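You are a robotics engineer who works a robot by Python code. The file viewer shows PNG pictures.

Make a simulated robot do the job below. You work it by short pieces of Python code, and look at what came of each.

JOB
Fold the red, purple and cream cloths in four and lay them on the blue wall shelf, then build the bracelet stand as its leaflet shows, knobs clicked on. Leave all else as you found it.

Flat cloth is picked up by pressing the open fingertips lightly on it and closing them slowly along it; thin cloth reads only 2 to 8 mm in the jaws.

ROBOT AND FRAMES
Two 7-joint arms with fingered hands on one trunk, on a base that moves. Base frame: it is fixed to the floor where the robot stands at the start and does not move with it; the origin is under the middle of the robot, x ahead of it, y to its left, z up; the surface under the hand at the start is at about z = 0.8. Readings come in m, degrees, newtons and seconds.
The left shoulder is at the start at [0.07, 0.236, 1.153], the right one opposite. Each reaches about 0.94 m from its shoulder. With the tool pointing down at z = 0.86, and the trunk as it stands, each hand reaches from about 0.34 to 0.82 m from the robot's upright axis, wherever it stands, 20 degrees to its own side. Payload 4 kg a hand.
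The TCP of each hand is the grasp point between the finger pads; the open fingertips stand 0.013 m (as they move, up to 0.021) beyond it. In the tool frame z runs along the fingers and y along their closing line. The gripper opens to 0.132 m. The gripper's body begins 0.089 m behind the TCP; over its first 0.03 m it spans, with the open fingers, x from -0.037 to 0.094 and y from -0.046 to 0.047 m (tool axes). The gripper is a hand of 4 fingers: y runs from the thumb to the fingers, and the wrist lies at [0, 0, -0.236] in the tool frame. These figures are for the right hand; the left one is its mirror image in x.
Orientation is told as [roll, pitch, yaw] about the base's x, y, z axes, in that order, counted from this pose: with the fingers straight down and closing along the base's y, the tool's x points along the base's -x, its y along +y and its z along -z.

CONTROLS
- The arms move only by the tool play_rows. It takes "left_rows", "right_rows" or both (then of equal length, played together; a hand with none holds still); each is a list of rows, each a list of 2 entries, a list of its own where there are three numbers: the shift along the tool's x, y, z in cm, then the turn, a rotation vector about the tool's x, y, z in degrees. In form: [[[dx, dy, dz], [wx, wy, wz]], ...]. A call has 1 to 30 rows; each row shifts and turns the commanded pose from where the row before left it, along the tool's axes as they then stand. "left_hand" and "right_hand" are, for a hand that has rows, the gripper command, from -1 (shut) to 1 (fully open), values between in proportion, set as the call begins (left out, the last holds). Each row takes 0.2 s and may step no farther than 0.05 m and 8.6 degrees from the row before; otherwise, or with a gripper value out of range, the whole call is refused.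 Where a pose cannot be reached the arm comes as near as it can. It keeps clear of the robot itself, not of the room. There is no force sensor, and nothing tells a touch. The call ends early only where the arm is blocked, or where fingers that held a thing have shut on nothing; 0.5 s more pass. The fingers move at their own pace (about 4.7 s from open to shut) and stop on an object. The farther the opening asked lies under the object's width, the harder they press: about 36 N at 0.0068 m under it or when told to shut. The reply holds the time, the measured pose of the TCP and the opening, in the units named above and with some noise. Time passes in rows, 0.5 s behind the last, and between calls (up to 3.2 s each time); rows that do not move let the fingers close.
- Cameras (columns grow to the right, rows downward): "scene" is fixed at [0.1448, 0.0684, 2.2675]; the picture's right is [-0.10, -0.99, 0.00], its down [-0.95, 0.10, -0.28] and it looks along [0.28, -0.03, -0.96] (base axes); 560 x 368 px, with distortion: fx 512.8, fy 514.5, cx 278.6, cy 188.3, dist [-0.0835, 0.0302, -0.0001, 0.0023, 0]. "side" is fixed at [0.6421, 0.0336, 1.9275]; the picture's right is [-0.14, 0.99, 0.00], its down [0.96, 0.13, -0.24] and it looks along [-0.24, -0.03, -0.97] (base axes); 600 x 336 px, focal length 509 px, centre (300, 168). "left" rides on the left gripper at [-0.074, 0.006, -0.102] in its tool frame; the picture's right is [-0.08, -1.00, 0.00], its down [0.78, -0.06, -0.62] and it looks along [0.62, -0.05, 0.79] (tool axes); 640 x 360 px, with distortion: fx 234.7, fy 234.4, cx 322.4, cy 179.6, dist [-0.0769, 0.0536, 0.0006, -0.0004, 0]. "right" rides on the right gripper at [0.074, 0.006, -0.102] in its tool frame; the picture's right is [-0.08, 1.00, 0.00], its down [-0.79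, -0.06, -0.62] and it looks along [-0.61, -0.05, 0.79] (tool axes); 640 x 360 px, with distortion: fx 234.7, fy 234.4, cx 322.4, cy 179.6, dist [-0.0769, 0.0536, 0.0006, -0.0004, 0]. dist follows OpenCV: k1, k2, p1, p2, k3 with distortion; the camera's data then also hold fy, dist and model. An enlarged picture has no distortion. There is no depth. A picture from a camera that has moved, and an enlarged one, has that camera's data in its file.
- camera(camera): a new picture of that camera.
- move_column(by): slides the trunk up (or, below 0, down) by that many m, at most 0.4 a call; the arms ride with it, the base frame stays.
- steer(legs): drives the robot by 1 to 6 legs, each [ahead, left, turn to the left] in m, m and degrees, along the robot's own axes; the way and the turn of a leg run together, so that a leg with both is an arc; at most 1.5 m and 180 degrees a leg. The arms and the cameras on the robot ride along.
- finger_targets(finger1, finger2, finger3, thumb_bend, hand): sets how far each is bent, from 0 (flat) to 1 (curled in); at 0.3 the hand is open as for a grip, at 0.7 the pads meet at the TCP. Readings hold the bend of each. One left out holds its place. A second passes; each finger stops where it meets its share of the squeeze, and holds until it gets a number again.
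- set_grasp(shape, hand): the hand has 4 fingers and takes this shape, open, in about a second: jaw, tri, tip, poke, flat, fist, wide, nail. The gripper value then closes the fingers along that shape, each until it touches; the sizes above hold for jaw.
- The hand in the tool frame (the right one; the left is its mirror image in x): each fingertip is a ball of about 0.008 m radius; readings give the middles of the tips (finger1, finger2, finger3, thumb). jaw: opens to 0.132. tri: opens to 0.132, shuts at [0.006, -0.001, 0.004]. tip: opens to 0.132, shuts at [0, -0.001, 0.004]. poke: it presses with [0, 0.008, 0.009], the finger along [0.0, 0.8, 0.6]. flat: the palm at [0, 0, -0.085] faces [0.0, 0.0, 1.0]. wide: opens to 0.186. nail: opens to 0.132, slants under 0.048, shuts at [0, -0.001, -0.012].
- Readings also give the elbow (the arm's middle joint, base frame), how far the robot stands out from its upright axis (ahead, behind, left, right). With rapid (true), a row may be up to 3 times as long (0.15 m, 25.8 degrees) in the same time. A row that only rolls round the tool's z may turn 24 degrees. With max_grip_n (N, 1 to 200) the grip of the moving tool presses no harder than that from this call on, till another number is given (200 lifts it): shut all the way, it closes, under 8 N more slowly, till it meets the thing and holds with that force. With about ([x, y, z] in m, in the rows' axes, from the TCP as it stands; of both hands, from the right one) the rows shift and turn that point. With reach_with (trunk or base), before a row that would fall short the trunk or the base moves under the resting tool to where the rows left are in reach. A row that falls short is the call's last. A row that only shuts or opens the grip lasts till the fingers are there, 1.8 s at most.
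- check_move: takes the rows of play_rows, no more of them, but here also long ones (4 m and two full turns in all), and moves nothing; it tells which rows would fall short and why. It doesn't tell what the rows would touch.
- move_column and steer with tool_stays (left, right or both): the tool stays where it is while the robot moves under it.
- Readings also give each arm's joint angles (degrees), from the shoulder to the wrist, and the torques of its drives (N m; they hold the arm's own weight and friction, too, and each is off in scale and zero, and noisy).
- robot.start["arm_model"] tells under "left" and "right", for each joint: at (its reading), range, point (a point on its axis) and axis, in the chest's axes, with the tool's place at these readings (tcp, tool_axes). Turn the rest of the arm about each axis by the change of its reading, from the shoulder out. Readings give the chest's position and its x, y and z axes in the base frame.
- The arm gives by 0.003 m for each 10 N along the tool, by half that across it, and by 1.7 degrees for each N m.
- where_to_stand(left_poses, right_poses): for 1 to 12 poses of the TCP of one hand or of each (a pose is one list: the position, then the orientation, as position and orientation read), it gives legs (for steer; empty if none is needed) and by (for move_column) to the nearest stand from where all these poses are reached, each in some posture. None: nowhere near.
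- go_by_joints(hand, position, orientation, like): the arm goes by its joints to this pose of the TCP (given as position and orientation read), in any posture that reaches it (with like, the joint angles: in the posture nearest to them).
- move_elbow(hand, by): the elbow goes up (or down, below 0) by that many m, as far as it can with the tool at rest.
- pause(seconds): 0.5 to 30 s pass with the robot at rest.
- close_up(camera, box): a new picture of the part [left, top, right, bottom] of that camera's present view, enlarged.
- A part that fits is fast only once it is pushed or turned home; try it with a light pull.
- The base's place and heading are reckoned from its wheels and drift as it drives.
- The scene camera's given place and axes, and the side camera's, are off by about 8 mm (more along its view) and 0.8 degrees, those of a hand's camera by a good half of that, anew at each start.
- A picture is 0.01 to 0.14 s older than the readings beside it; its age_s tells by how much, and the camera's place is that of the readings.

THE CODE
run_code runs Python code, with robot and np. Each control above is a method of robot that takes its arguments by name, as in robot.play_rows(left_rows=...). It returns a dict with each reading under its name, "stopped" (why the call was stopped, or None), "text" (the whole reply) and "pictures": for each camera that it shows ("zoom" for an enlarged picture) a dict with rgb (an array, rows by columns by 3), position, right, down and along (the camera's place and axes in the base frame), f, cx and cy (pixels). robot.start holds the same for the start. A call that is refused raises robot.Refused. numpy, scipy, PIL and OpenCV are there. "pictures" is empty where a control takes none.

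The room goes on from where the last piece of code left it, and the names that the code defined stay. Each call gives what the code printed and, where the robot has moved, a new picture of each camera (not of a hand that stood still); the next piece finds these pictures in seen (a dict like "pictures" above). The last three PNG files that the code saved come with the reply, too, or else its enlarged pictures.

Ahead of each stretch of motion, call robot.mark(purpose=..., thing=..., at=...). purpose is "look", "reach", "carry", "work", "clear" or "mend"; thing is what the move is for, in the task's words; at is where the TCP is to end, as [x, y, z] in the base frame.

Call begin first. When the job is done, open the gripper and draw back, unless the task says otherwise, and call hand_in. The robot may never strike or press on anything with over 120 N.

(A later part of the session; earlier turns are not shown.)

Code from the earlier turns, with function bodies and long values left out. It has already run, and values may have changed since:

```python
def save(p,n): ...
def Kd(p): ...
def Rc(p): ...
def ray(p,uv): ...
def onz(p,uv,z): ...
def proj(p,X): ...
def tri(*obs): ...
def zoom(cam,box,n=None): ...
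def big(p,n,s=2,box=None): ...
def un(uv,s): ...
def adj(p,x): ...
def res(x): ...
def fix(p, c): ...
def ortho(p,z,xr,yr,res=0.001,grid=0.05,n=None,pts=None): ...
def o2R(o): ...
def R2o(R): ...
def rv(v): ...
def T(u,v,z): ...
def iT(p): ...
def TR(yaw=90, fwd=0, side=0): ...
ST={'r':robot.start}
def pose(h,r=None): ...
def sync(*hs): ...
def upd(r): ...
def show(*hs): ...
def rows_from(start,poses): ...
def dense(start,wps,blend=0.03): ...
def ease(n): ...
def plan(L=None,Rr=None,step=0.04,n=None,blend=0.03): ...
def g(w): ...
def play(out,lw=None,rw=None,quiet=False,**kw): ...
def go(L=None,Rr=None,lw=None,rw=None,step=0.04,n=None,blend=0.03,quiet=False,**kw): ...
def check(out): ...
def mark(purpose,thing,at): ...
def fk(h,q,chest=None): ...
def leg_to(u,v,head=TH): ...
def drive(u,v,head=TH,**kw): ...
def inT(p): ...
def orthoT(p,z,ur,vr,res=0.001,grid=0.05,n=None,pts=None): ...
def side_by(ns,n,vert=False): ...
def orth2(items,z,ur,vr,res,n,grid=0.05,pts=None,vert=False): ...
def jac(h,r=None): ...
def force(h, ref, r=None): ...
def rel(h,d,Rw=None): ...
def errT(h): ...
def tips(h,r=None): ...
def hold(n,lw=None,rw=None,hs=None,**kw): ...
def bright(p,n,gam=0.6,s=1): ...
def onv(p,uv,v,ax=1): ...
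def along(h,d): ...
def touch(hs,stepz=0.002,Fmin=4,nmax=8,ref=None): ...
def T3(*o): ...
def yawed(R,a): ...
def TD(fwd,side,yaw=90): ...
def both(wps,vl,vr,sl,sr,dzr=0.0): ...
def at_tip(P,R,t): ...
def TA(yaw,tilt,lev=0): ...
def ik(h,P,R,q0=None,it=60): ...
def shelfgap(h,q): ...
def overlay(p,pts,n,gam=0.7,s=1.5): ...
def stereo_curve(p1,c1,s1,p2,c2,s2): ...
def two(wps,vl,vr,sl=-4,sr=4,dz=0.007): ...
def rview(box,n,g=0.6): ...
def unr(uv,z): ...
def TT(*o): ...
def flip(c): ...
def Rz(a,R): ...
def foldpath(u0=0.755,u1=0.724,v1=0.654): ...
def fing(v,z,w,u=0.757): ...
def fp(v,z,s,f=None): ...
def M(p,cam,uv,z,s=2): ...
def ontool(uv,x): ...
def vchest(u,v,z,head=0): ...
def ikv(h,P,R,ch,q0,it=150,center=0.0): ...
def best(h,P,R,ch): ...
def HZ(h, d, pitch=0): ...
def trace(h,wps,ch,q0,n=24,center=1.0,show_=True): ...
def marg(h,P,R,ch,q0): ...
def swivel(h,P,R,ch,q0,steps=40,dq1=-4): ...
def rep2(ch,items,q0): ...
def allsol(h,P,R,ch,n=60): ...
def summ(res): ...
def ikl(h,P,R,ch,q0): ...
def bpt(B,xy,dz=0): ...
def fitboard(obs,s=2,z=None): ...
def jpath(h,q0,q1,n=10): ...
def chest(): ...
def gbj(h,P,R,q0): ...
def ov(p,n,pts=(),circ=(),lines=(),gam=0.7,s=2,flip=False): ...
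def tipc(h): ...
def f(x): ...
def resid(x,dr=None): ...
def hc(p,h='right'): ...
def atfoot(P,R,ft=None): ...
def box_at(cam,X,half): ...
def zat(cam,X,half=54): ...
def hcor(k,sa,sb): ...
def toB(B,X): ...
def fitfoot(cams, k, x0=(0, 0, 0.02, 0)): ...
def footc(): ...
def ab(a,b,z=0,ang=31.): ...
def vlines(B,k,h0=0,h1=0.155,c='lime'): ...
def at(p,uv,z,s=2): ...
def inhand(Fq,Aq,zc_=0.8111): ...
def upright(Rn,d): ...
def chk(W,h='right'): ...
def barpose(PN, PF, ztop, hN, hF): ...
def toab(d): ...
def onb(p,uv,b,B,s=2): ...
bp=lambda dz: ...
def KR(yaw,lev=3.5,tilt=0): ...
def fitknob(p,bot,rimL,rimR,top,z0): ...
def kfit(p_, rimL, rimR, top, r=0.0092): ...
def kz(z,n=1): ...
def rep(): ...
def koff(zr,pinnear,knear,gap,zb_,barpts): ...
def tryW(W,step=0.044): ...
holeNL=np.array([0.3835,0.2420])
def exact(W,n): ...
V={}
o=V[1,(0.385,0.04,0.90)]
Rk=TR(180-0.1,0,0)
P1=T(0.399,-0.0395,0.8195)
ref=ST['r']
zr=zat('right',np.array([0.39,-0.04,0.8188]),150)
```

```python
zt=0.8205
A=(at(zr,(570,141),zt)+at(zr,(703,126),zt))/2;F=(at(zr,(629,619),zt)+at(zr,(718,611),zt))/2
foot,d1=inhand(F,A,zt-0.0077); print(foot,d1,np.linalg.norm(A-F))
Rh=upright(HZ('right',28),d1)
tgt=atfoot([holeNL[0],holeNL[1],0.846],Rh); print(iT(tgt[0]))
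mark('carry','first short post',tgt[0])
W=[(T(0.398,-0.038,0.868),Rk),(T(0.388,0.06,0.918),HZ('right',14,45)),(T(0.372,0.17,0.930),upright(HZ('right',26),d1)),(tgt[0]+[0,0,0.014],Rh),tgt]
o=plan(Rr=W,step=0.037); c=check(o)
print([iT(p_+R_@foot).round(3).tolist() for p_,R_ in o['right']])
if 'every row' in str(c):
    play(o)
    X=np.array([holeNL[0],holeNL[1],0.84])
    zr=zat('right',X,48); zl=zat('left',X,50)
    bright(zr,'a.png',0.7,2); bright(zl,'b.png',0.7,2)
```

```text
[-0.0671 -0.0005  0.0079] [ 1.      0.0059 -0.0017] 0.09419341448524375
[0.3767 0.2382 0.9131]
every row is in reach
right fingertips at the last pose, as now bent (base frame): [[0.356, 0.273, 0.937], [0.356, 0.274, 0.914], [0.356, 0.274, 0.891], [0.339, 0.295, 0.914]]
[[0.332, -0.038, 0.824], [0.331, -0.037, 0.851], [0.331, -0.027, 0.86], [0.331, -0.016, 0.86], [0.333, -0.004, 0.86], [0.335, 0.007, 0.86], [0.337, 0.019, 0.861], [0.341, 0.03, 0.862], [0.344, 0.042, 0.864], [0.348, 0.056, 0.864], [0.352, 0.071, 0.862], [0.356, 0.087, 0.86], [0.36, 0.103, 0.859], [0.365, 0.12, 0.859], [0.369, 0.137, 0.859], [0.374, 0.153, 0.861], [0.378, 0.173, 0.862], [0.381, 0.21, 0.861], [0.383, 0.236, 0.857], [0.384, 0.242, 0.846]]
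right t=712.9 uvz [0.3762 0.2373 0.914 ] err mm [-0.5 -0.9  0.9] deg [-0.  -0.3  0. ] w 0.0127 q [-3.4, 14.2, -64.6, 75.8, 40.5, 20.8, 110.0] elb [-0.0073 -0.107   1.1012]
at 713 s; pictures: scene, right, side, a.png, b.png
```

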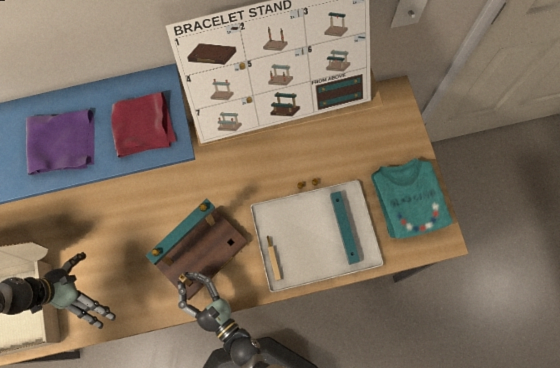

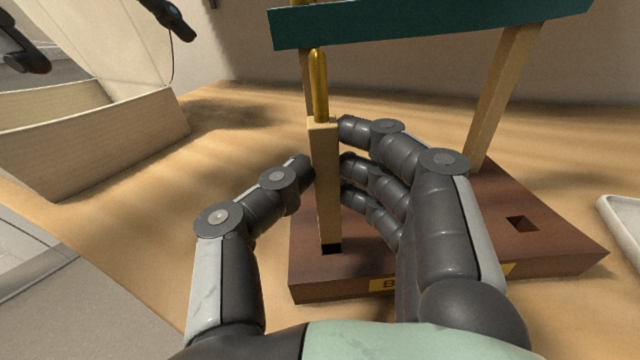

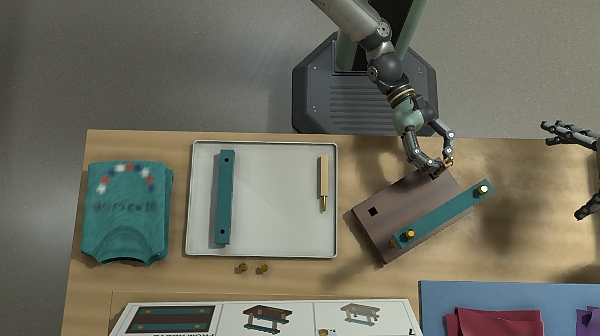

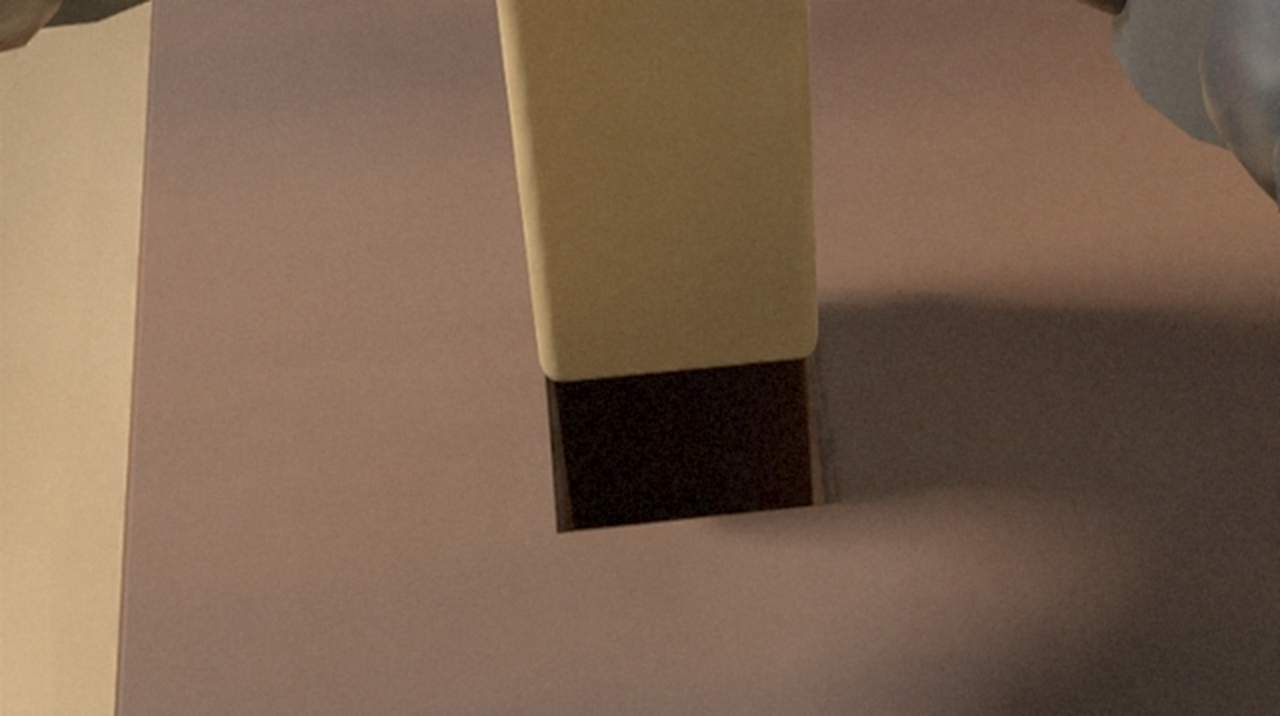

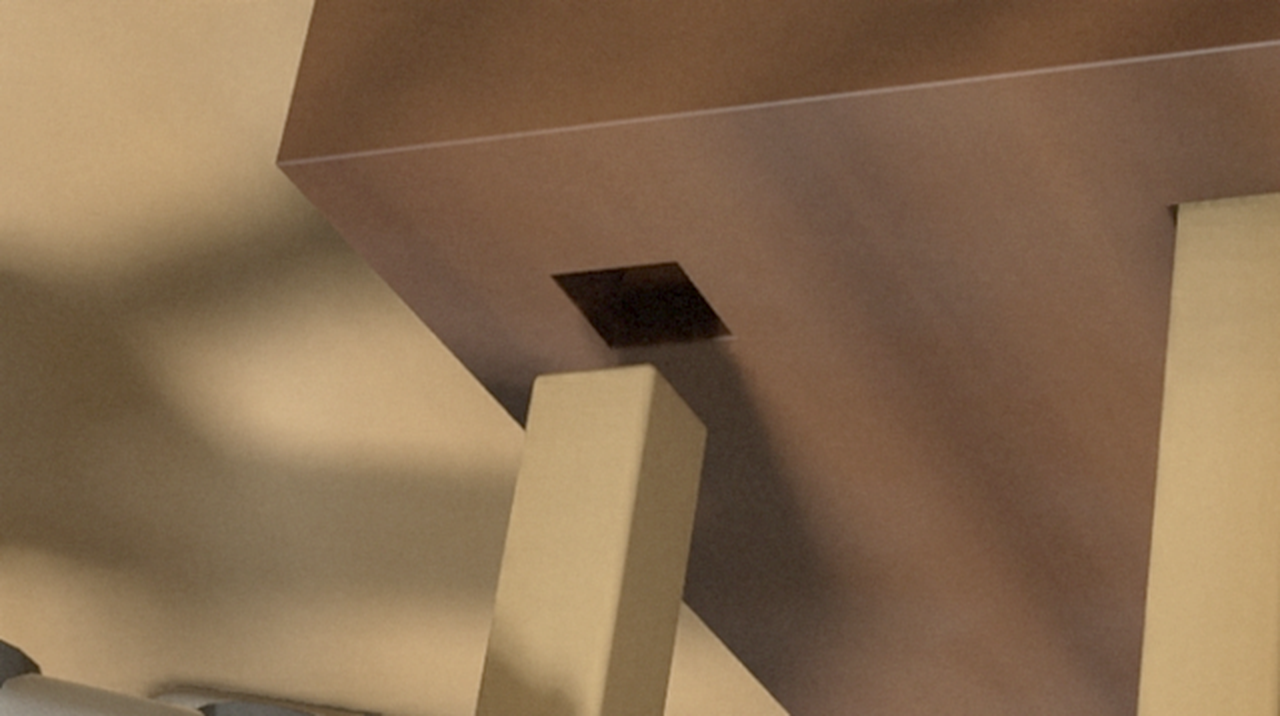

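```python
Br=fitboard([(zr,hcor('NL',-1,1),(556,534)),(zr,hcor('NL',-1,-1),(836,503))],z=0.833)
Bl=fitboard([(zl,hcor('NL',-1,1),(550,274)),(zl,hcor('NL',1,1),(679,262)),(zl,hcor('NL',1,-1),(733,336)),(zl,hcor('NL',-1,-1),(610,348)),(zl,'cNL',(277,163)),(zl,hcor('FL',-1,1),(1168,206))],z=0.8301)
x=fitfoot([(zr,Br,[(-1,1,(542,383)),(-1,-1,(819,356))]),(zl,Bl,[(-1,1,(533,376)),(1,1,(653,363)),(1,-1,(708,430))])],'NL')
print(np.degrees(np.arctan2(*(at(zr,(152,0),0.833)-at(zr,(116,710),0.833))[[1,0]])))
```

```text
board [ 0.4595  0.1954  0.833  32.5702] rms px 0.78 {'FL': [0.45, 0.2845], 'FR': [0.5363, 0.1493], 'NL': [0.3826, 0.2414], 'NR': [0.4689, 0.1063]}
board [ 0.4568  0.1925  0.8301 30.9057] rms px 0.95 {'FL': [0.4499, 0.2818], 'FR': [0.5323, 0.1442], 'NL': [0.3812, 0.2407], 'NR': [0.4636, 0.1031]}
foot a,b,z mm [-0.67  0.06 14.41] yaw -0.5 res mm [ 0.38 -0.14 -0.18 -0.17  0.28 -0.27 -0.16  0.   -0.41  0.04]
32.06852033277847
at 713 s; pictures: none, as the robot has not moved
```

```python
f2=footc()+ab(0.0007,0.0); Rh=Rz(0.4,Rh)
mark('work','first short post',atfoot(f2+[0,0,-0.040],Rh)[0]); ref=ST['r']
go(Rr=[atfoot(f2+[0,0,-0.008],Rh),atfoot(f2+[0,0,-0.0195],Rh)],n=4,blend=0.002); Fz=force('right',ref);print(Fz.round(1))
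if Fz[2]<4:
    go(Rr=[atfoot(f2+[0,0,-0.0435],Rh)],n=5); print(force('right',ref).round(1))
zl=zat('left',np.array([holeNL[0],holeNL[1],0.875]),110); ov(zl,'b.png',lines=vlines(Bl,'NL',0,0.0695),s=2)
```

```text
right t=714.0 uvz [0.3766 0.238  0.8942] err mm [-0.7 -0.5  0.6] deg [-0.1 -0.1  0.1] w 0.0127 q [-3.0, 12.3, -63.7, 70.4, 39.8, 24.1, 111.5] elb [-0.0045 -0.0952  1.0991]
[-0.2 -0.5  0. ]
right t=715.3 uvz [0.3768 0.2385 0.8736] err mm [-0.5 -0.1  4. ] deg [ 0.1 -0.4  0. ] w 0.0127 q [-2.7, 9.0, -62.0, 63.0, 39.5, 28.7, 113.1] elb [-0.0023 -0.0762  1.098 ]
[-1.2 -1.4  9.1]
at 715 s; pictures: scene, right, side, b.png
```

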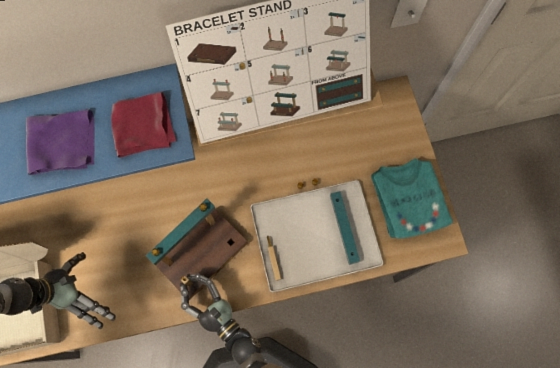

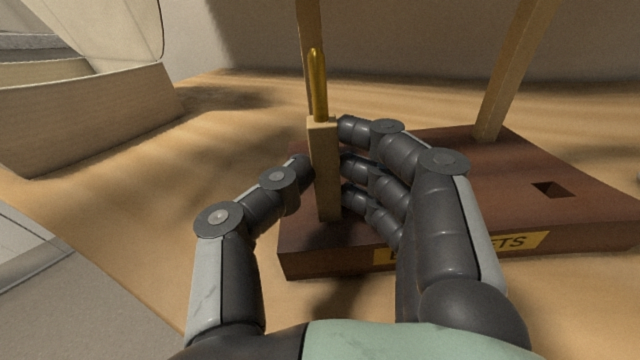

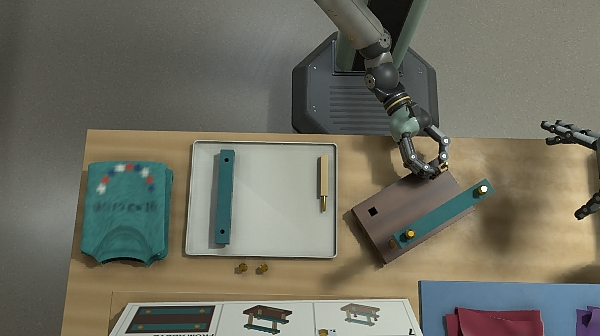

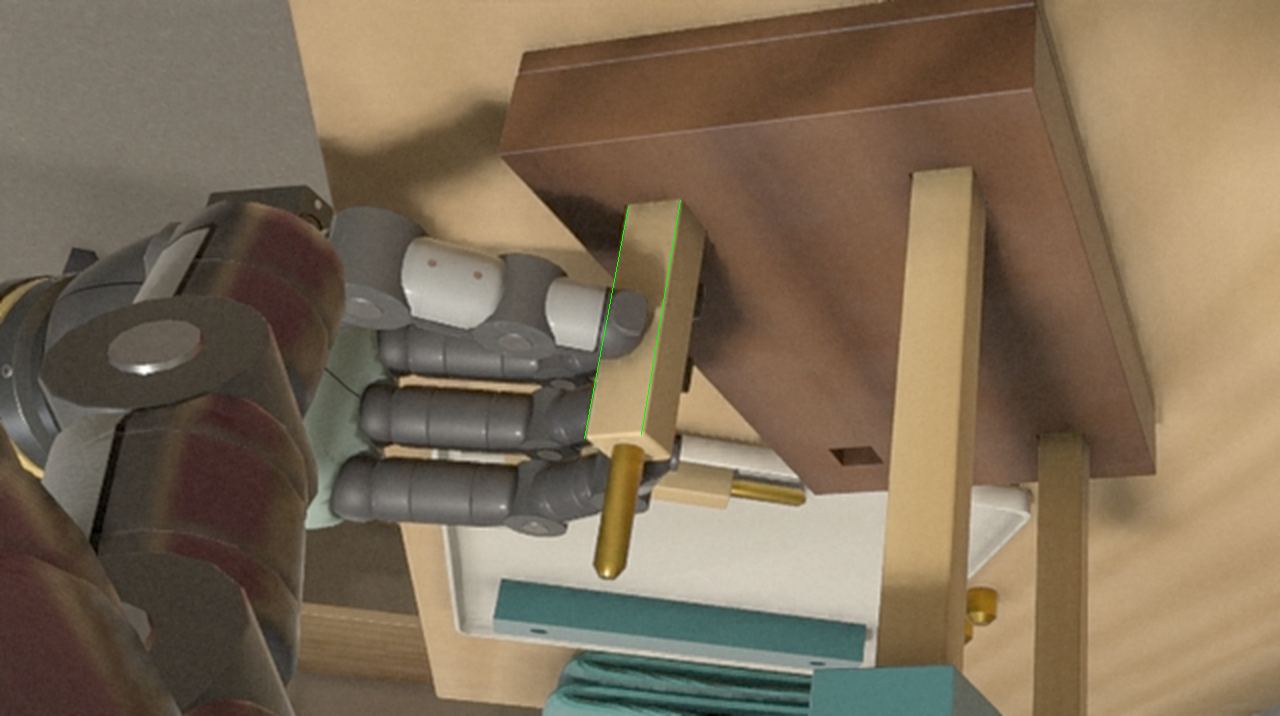

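```python
holeNL=footc()[:2].copy(); print(holeNL)
mark('clear','first short post',T(0.345,0.22,0.885))
go(Rr=[rel('right',[0,0,0.0035])],n=1,quiet=True)
hold(2,rw=0.024,quiet=True)
S2=np.array([0.399,0.0005]); Rk=TR(180,0,0)
W=[(T(0.345,0.220,0.885),Rh),(T(0.36,0.09,0.895),HZ('right',14,45)),(T(S2[0],S2[1],0.872),Rk),(T(S2[0],S2[1],0.841),Rk)]
o=plan(Rr=W,step=0.04,blend=0.02); c=check(o)
if 'every row' in str(c):
    mark('reach','second short post',W[-1][0])
    ps=o['right']; play({'right':ps},rw=0.021)
    zr=zat('right',np.array([0.39,0.005,0.8188]),130); bright(zr,'a.png',0.7,2); print(tips('right'))
    zl=zat('left',np.array([holeNL[0],holeNL[1],0.875]),110); ov(zl,'b.png',lines=vlines(Bl,'NL',0,0.0695),s=2)
```

```text
[0.3841 0.2424]
every row is in reach
right fingertips at the last pose, as now bent (base frame): [[0.421, 0.032, 0.836], [0.398, 0.029, 0.836], [0.375, 0.026, 0.836], [0.393, 0.069, 0.838]]
right t=721.3 uvz [0.3978 0.0002 0.8419] err mm [-1.2 -0.3  0.9] deg [-0.2 -0.  -0.3] w 0.0203 q [3.0, -1.0, 0.1, 88.7, -33.9, -91.9, 124.0] elb [ 0.0492 -0.0432  1.1   ]
[[ 0.4204 -0.0187  0.8374]
 [ 0.398  -0.0184  0.8367]
 [ 0.374  -0.0175  0.8367]
 [ 0.3974  0.0203  0.8379]]
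at 721 s; pictures: scene, right, side, a.png, b.png
```

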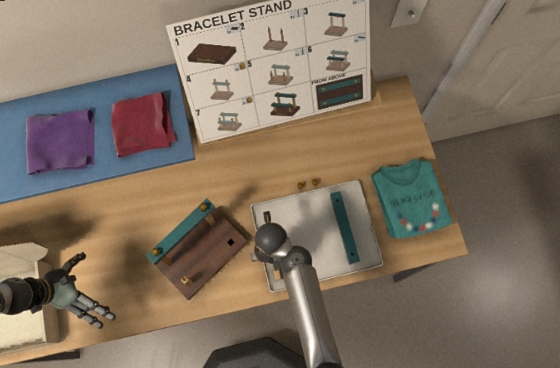

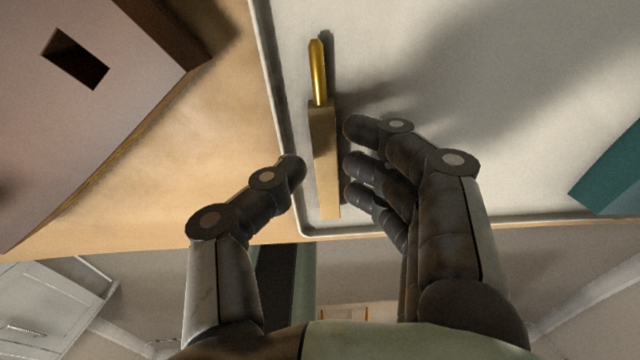

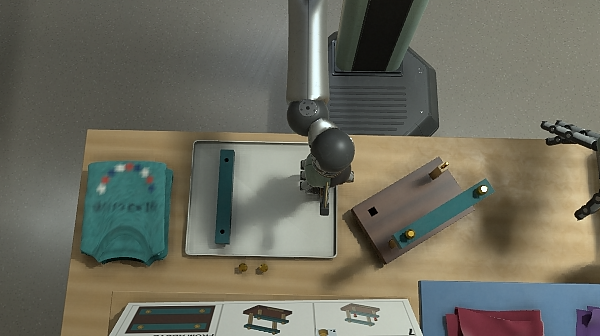

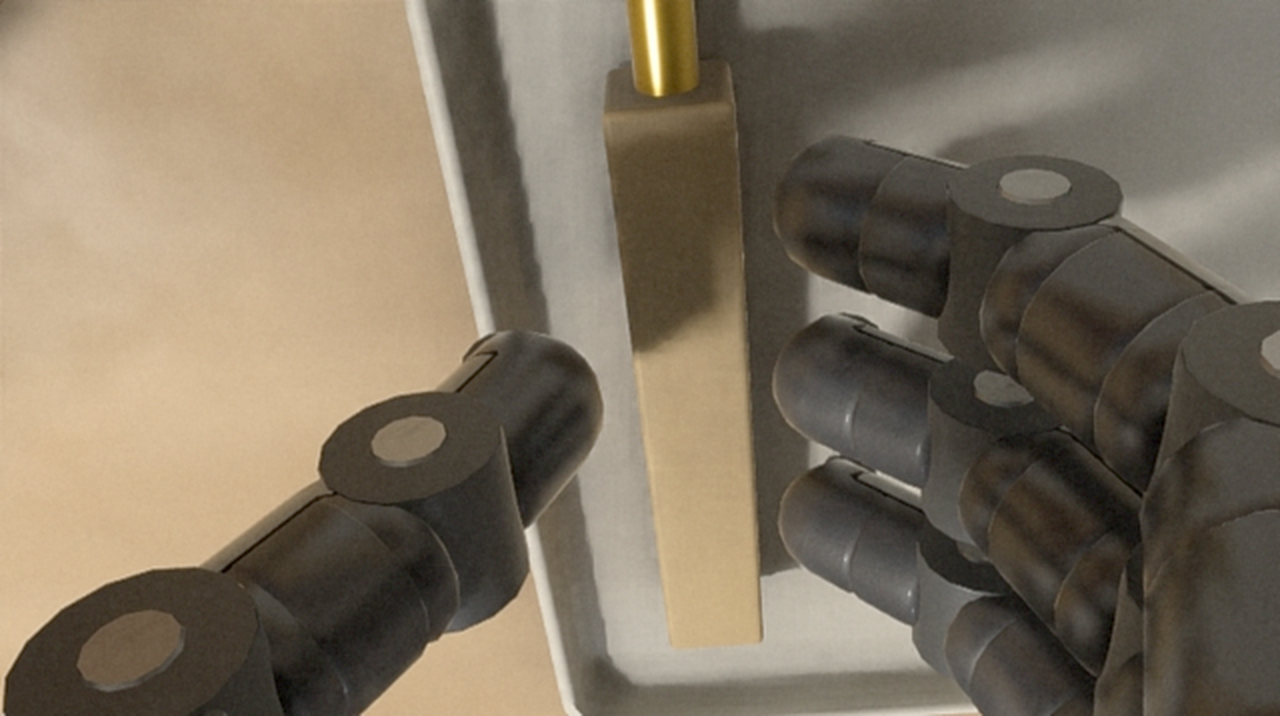

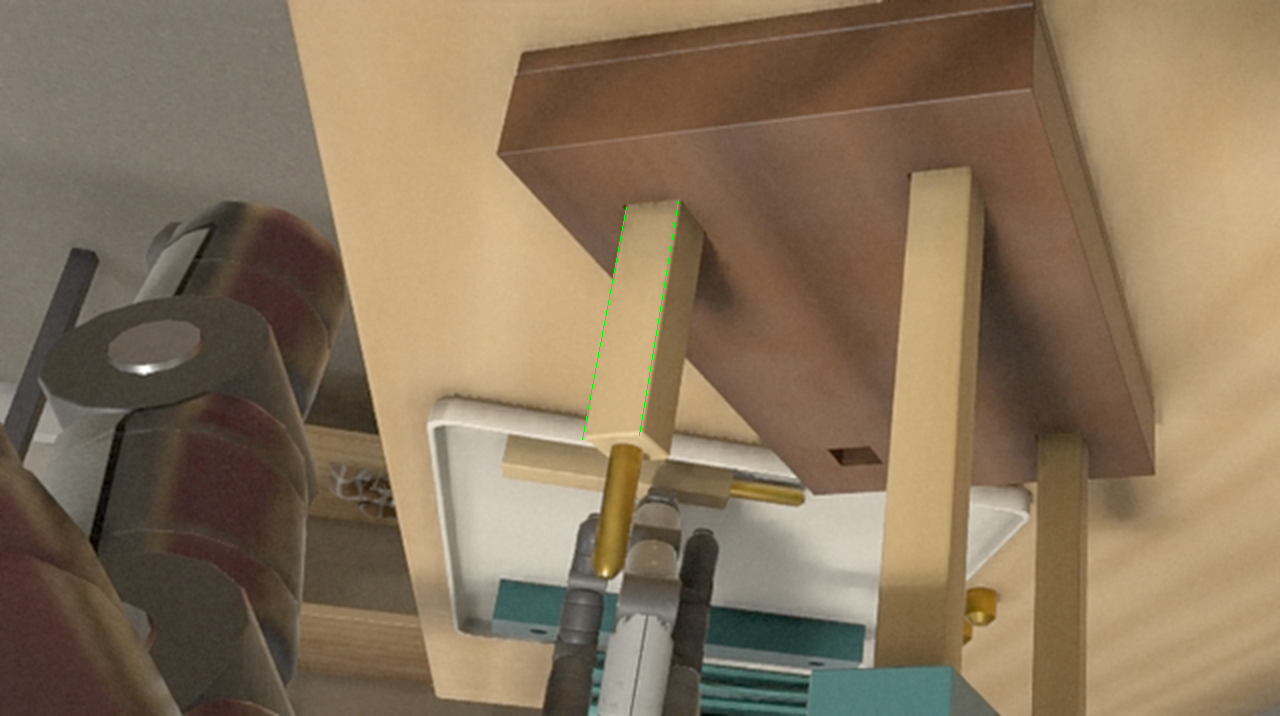

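```python
for z in (0.8188,0.821):
    a=(at(zr,(602,114),z)+at(zr,(736,101),z))/2;b=(at(zr,(671,650),z)+at(zr,(764,642),z))/2
    print(z,a.round(4),b.round(4),np.linalg.norm(a-b).round(4),np.degrees(np.arctan2(*(a-b)[[1,0]])).round(2))
for z in(0.812,0.816): print(at(zr,(492,325),z).round(4),at(zr,(540,540),z).round(4))
print('NR hole',at(hc(seen['right'],'right') if 'rgb' in seen['right'] else zr,(75,58),0.833,s=1))
```

```text
0.8188 [0.4264 0.0007 0.8188] [0.3314 0.0005 0.8188] 0.0949 0.15
0.821 [0.4272 0.0006 0.821 ] [0.3339 0.0004 0.821 ] 0.0934 0.15
[0.3941 0.029  0.812 ] [0.3522 0.0286 0.812 ]
[0.3965 0.028  0.816 ] [0.3558 0.0276 0.816 ]
NR hole [0.4636 0.1088 0.833 ]
at 721 s; pictures: none, as the robot has not moved
```

```python
Rk=TR(180.2,0,0); P1=T(0.400,-0.0017,0.8190)
mark('reach','second short post',P1); ref=ST['r']
go(Rr=[(T(0.400,-0.0005,0.831),Rk),(P1,Rk)],n=3,blend=0.003); print(force('right',ref).round(1))
hold(2,rw=0,max_grip_n=30); print(force('right',ref).round(1))
zr=zat('right',np.array([0.39,0.0,0.8188]),150); bright(zr,'a.png',0.7,2); print(tips('right'))
```

```text
right t=722.2 uvz [ 0.4    -0.0028  0.8194] err mm [ 0.  -1.1  0.4] deg [-0.2  0.1  0.1] w 0.0203 q [3.8, 1.2, -2.0, 84.5, -32.6, -87.8, 124.2] elb [ 0.0536 -0.0559  1.1   ]
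[0.1 0.4 0.5]
right t=723.4 uvz [ 0.3992 -0.0026  0.8193] err mm [-0.8 -0.9  0.3] deg [-0.2 -0.   0.1] w 0.0116 q [3.6, 1.2, -2.0, 84.7, -32.6, -87.8, 124.2] elb [ 0.0528 -0.0558  1.1   ]
[ 0.3  0.3 -0.4]
[[ 0.422  -0.0151  0.8144]
 [ 0.3991 -0.0156  0.8149]
 [ 0.3766 -0.0143  0.8144]
 [ 0.3991  0.0125  0.8155]]
at 723 s; pictures: scene, right, side, a.png
```

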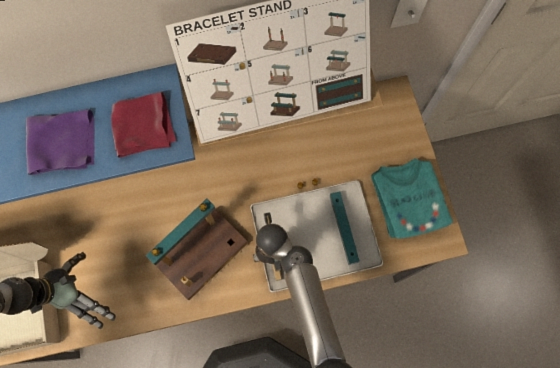

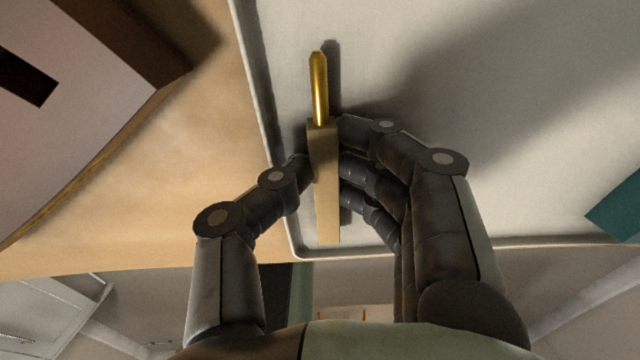

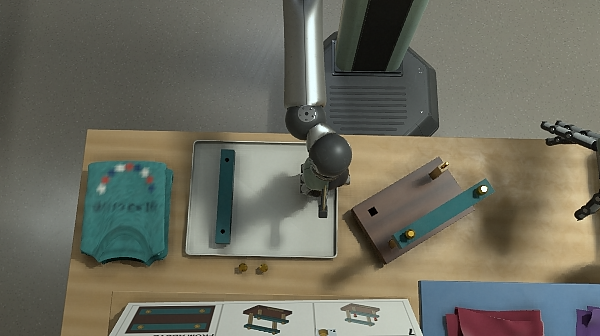

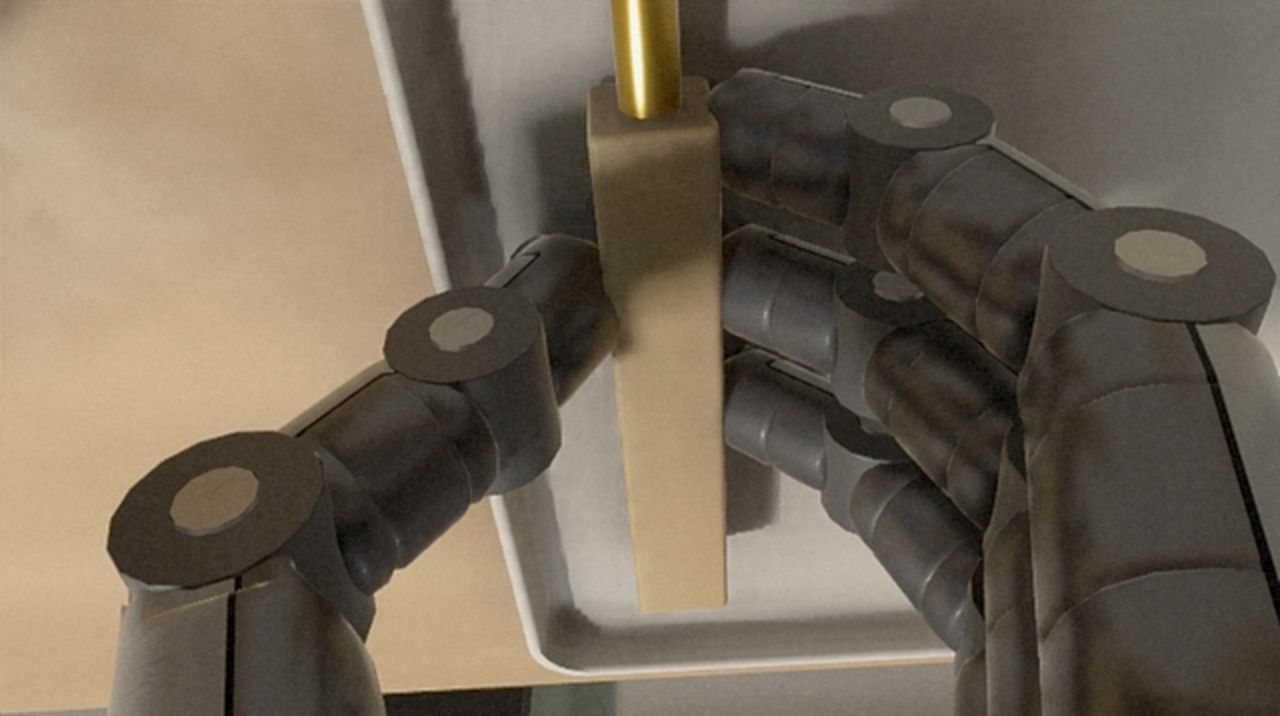

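```python
zt=0.8195
A=(at(zr,(587,137),zt)+at(zr,(720,123),zt))/2;F=(at(zr,(638,614),zt)+at(zr,(728,605),zt))/2
foot,d1=inhand(F,A,zt-0.0077); print(foot,d1,np.linalg.norm(A-F))
holeNR=holeNL+ab(0,-0.1605)[:2]
Rh=upright(HZ('right',28.4),d1)
tgt=atfoot([holeNR[0],holeNR[1],0.846],Rh); print(iT(tgt[0]))
mark('carry','second short post',tgt[0])
W=[(T(0.399,-0.002,0.868),Rk),(T(0.415,0.04,0.912),HZ('right',14,45)),(tgt[0]+T(-0.006,-0.005,0.016),Rh),tgt]
o=plan(Rr=W,step=0.04); c=check(o)
print([iT(p_+R_@foot).round(3).tolist() for p_,R_ in o['right']])
if 'every row' in str(c):
    play(o)
    X=np.array([holeNR[0],holeNR[1],0.84])
    zr=zat('right',X,48); zl=zat('left',X,36)
    bright(zr,'a.png',0.7,2); bright(zl,'b.png',0.7,2)
```

```text
[-0.0687 -0.002   0.0075] [0.9998 0.0209 0.0001] 0.09509015281862668
[0.4605 0.1007 0.9147]
every row is in reach
right fingertips at the last pose, as now bent (base frame): [[0.456, 0.148, 0.939], [0.456, 0.148, 0.916], [0.456, 0.148, 0.893], [0.438, 0.169, 0.915]]
[[0.331, 0.0, 0.825], [0.331, 0.0, 0.854], [0.334, 0.004, 0.859], [0.339, 0.008, 0.858], [0.344, 0.012, 0.857], [0.35, 0.017, 0.857], [0.357, 0.022, 0.857], [0.365, 0.027, 0.857], [0.374, 0.033, 0.858], [0.386, 0.041, 0.856], [0.398, 0.05, 0.855], [0.411, 0.06, 0.855], [0.424, 0.07, 0.856], [0.437, 0.08, 0.857], [0.45, 0.09, 0.859], [0.461, 0.1, 0.858], [0.467, 0.105, 0.846]]
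right t=727.3 uvz [0.46   0.1014 0.9155] err mm [-0.5  0.7  0.8] deg [-0.2 -0.  -0.2] w 0.0119 q [-5.2, 22.4, -40.8, 78.2, 17.1, 26.1, 110.0] elb [-0.0068 -0.1625  1.1151]
at 727 s; pictures: scene, right, side, a.png, b.png
```

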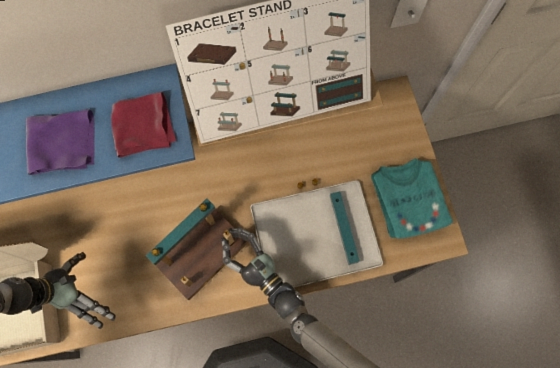

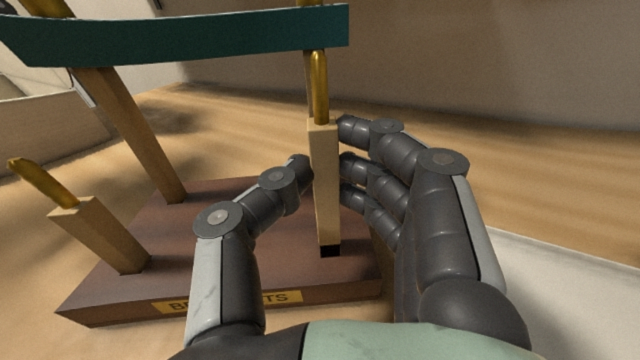

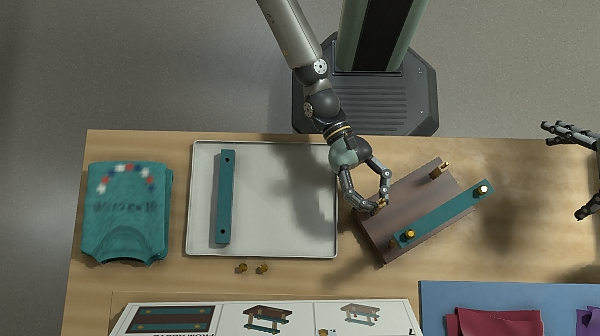

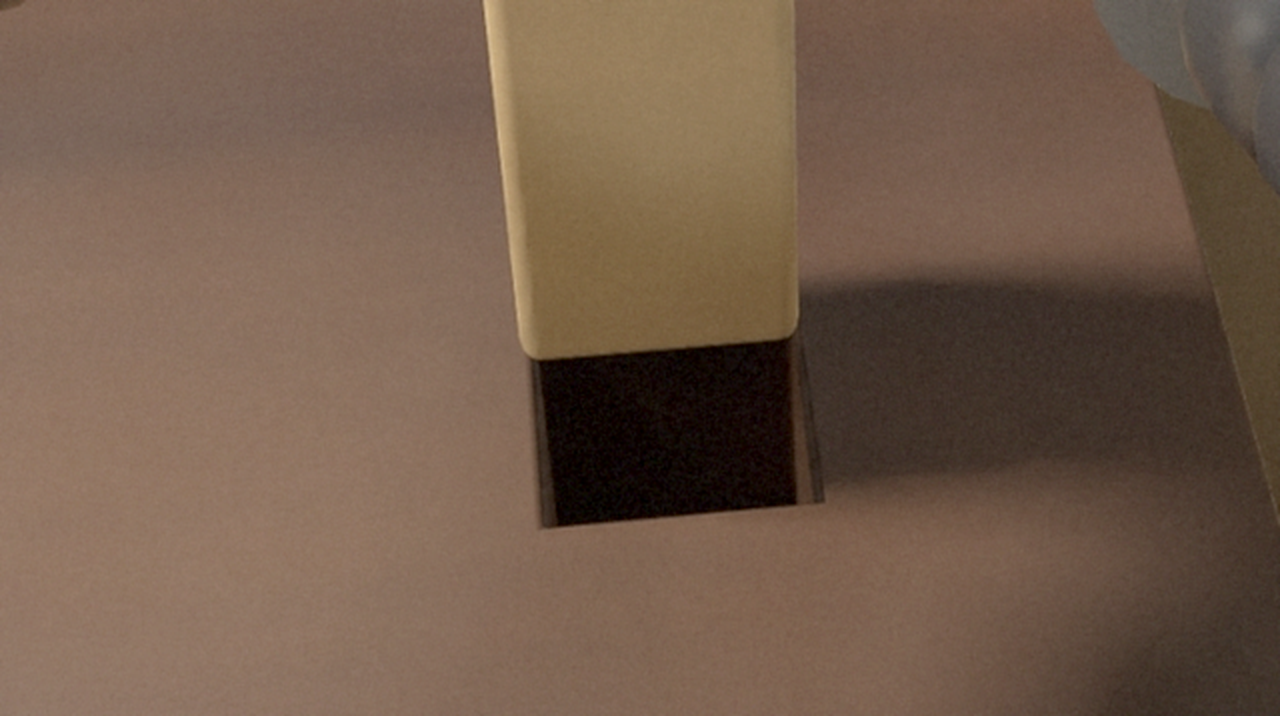

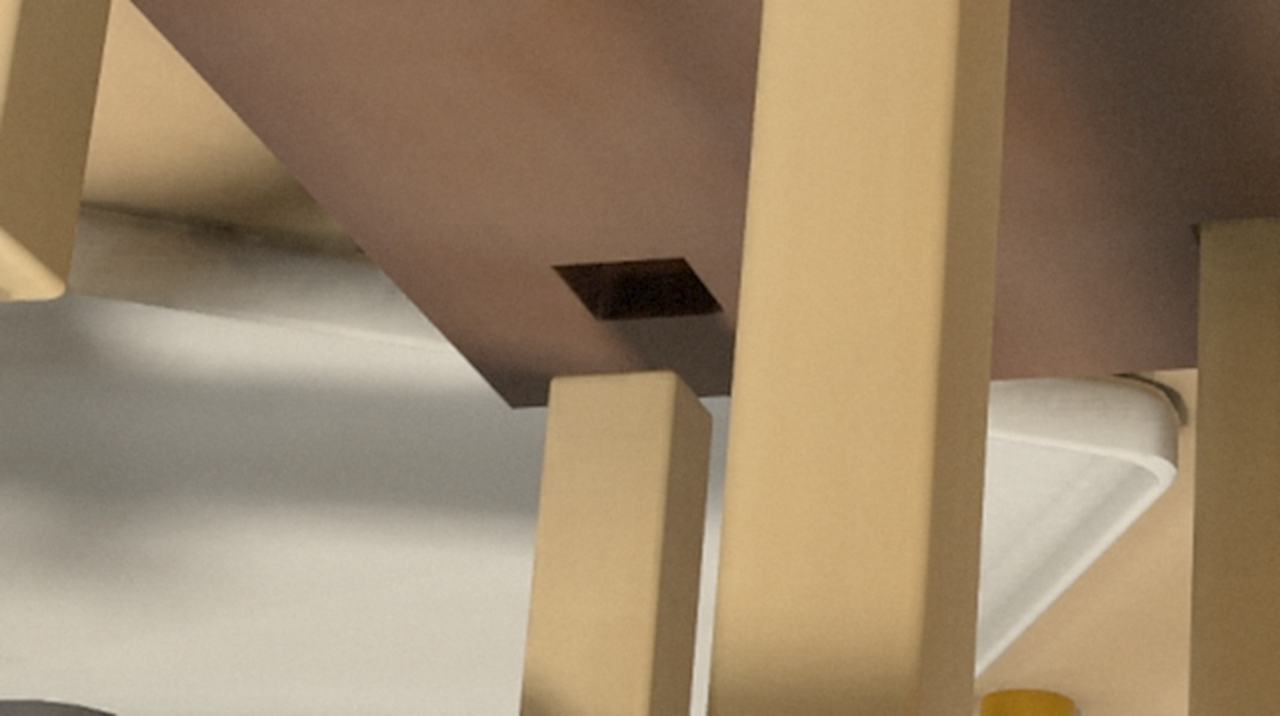

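```python
Br=fitboard([(zr,hcor('NR',-1,1),(540,529)),(zr,hcor('NR',-1,-1),(826,501))],z=0.833)
Bl=fitboard([(zl,hcor('NR',-1,1),(551,266)),(zl,hcor('NR',1,1),(685,257)),(zl,hcor('NR',1,-1),(724,313)),(zl,hcor('NR',-1,-1),(596,321)),(zl,'cNR',(512,408)),(zl,hcor('FR',-1,1),(1191,225))],z=0.8301)
x=fitfoot([(zr,Br,[(-1,1,(523,361)),(-1,-1,(800,337))]),(zl,Bl,[(-1,1,(551,377)),(1,1,(675,370)),(1,-1,(713,414))])],'NR')
```

```text
board [ 0.4556  0.1935  0.833  32.5597] rms px 0.34 {'FL': [0.4462, 0.2827], 'FR': [0.5325, 0.1475], 'NL': [0.3787, 0.2396], 'NR': [0.4651, 0.1044]}
board [ 0.4576  0.1943  0.8301 30.7949] rms px 0.59 {'FL': [0.4509, 0.2837], 'FR': [0.5331, 0.1459], 'NL': [0.3822, 0.2427], 'NR': [0.4643, 0.1049]}
foot a,b,z mm [ 0.57  0.53 14.6 ] yaw -0.4 res mm [ 0.38 -0.11 -0.28 -0.12  0.1  -0.3  -0.16 -0.24 -0.17  0.39]
at 727 s; pictures: none, as the robot has not moved
```

```python
f2=footc()+ab(-0.0004,-0.0002); Rh=Rz(0.3,Rh)
mark('work','second short post',atfoot(f2+[0,0,-0.040],Rh)[0]); ref=ST['r']
go(Rr=[atfoot(f2+[0,0,-0.008],Rh),atfoot(f2+[0,0,-0.0195],Rh)],n=4,blend=0.002); Fz=force('right',ref);print(Fz.round(1))
if Fz[2]<4:
    go(Rr=[atfoot(f2+[0,0,-0.0425],Rh)],n=5); print(force('right',ref).round(1))
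zl=zat('left',np.array([0.43,0.08,0.865]),110); ov(zl,'b.png',lines=vlines(Bl,'NR',0,0.0695),s=2)
```

```text
right t=728.6 uvz [0.4601 0.1001 0.8957] err mm [-0.1 -0.2  0.5] deg [-0.1  0.1 -0.2] w 0.0119 q [-4.0, 20.5, -40.7, 72.8, 16.6, 29.6, 110.3] elb [-0.0005 -0.1521  1.1111]
[-0.4 -0.4 -0.1]
right t=729.8 uvz [0.4597 0.1004 0.8754] err mm [-0.6  0.1  3.2] deg [ 0.1 -0.1 -0.2] w 0.0119 q [-2.6, 18.0, -40.4, 66.3, 16.3, 33.9, 110.2] elb [ 0.0084 -0.1368  1.1081]
[-1.6 -1.   6.4]
at 730 s; pictures: scene, right, side, b.png
```

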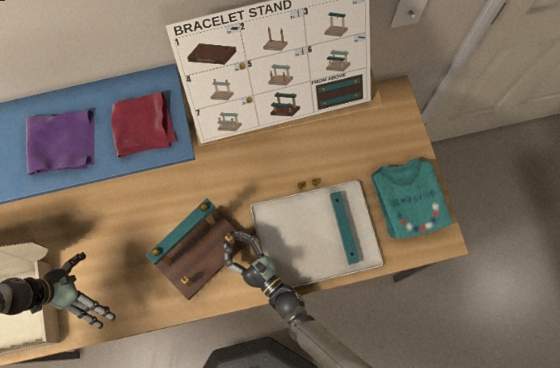

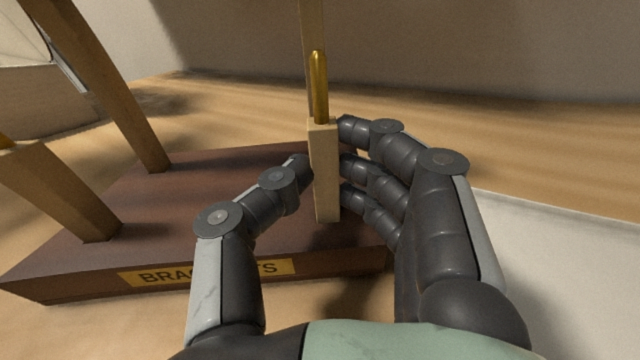

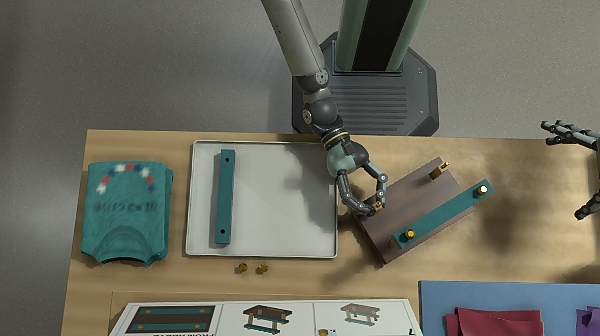

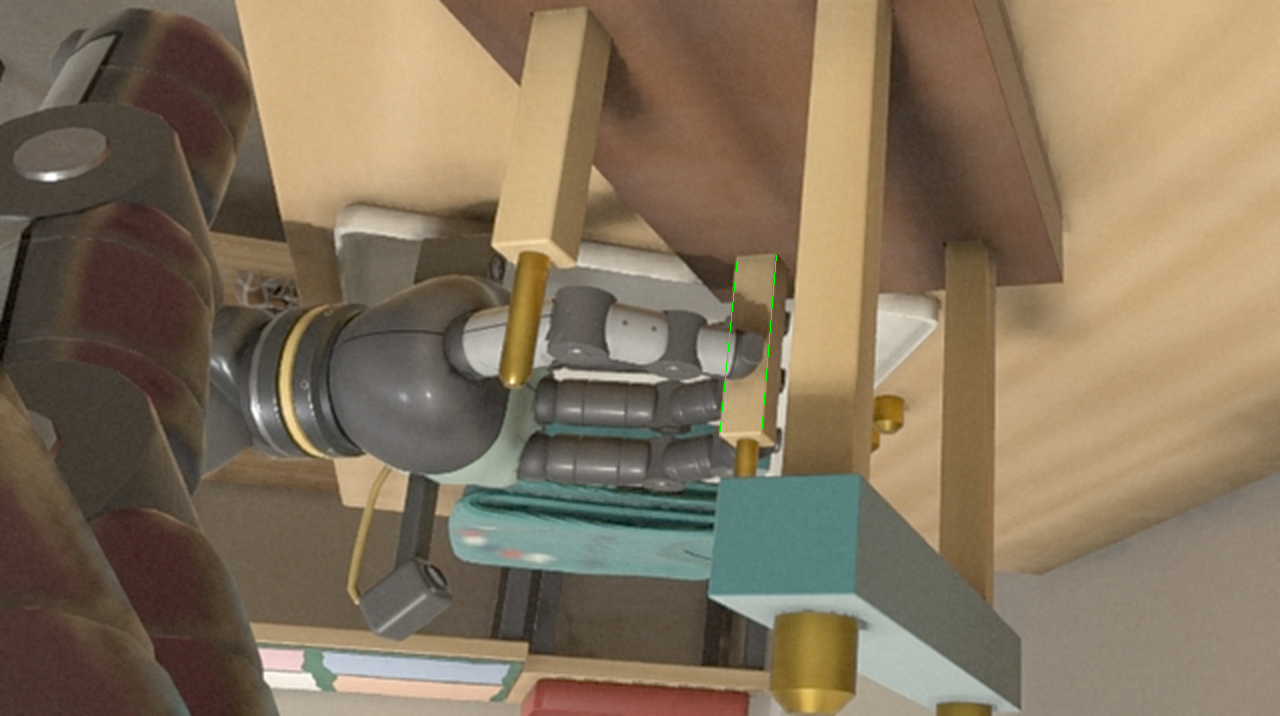

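```python
pr=hc(robot.camera(camera='right')['pictures']['right'],'right'); p,R=pose('right')
def tool_on_x(uv,x):
    o_,v=ray(pr,np.array(uv,float)); o_=R.T@(o_-p); v=R.T@v; return (o_+v*(x-o_[0])/v[0]).round(4)
print('post grip: finger',[tool_on_x(q,0.034) for q in[(443,158),(469,161),(418,157),(386,125)]],'thumb',[tool_on_x(q,0.0125) for q in[(217,217),(193,226),(242,210),(276,177)]])
print('bar grip: finger',[tool_on_x(q,0.034) for q in[(461,160),(487,165),(404,126)]],'thumb',[tool_on_x(q,0.0125) for q in[(205,220),(181,229),(264,178)]])
print('open 0.040: finger',[tool_on_x(q,0.034) for q in[(471,162),(499,166),(415,125)]],'thumb',[tool_on_x(q,0.0125) for q in[(193,224),(168,233),(253,182)]])
print(ST['r']['right_bend'],ST['r']['right_fingertips'])
z1=zat('side',np.array([0.42,0.075,0.90]),50); bright(z1,'a.png',0.8,2)
```

```text
post grip: finger [array([ 0.034 ,  0.0409, -0.0444]), array([ 0.034 ,  0.0483, -0.047 ]), array([ 0.034 ,  0.033 , -0.0429]), array([ 0.034 ,  0.0278, -0.0171])] thumb [array([ 0.0125, -0.0437, -0.0448]), array([ 0.0125, -0.0521, -0.0491]), array([ 0.0125, -0.0341, -0.0415]), array([ 0.0125, -0.0232, -0.0203])]
bar grip: finger [array([ 0.034 ,  0.0461, -0.0461]), array([ 0.034 ,  0.0526, -0.0497]), array([ 0.034 ,  0.0348, -0.0191])] thumb [array([ 0.0125, -0.0483, -0.0462]), array([ 0.0125, -0.0565, -0.0504]), array([ 0.0125, -0.0291, -0.0205])]
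open 0.040: finger [array([ 0.034 ,  0.0486, -0.0476]), array([ 0.034 ,  0.0558, -0.0506]), array([ 0.034 ,  0.0395, -0.0188])] thumb [array([ 0.0125, -0.0525, -0.0481]), array([ 0.0125, -0.0609, -0.0521]), array([ 0.0125, -0.0339, -0.0231])]
[0.67, 0.67, 0.68, 0.66] [[0.0228, 0.0126, 0.0049], [-0.0001, 0.013, 0.0044], [-0.0226, 0.0116, 0.0049], [0.0, -0.0151, 0.0037]]
at 730 s; pictures: a.png
```

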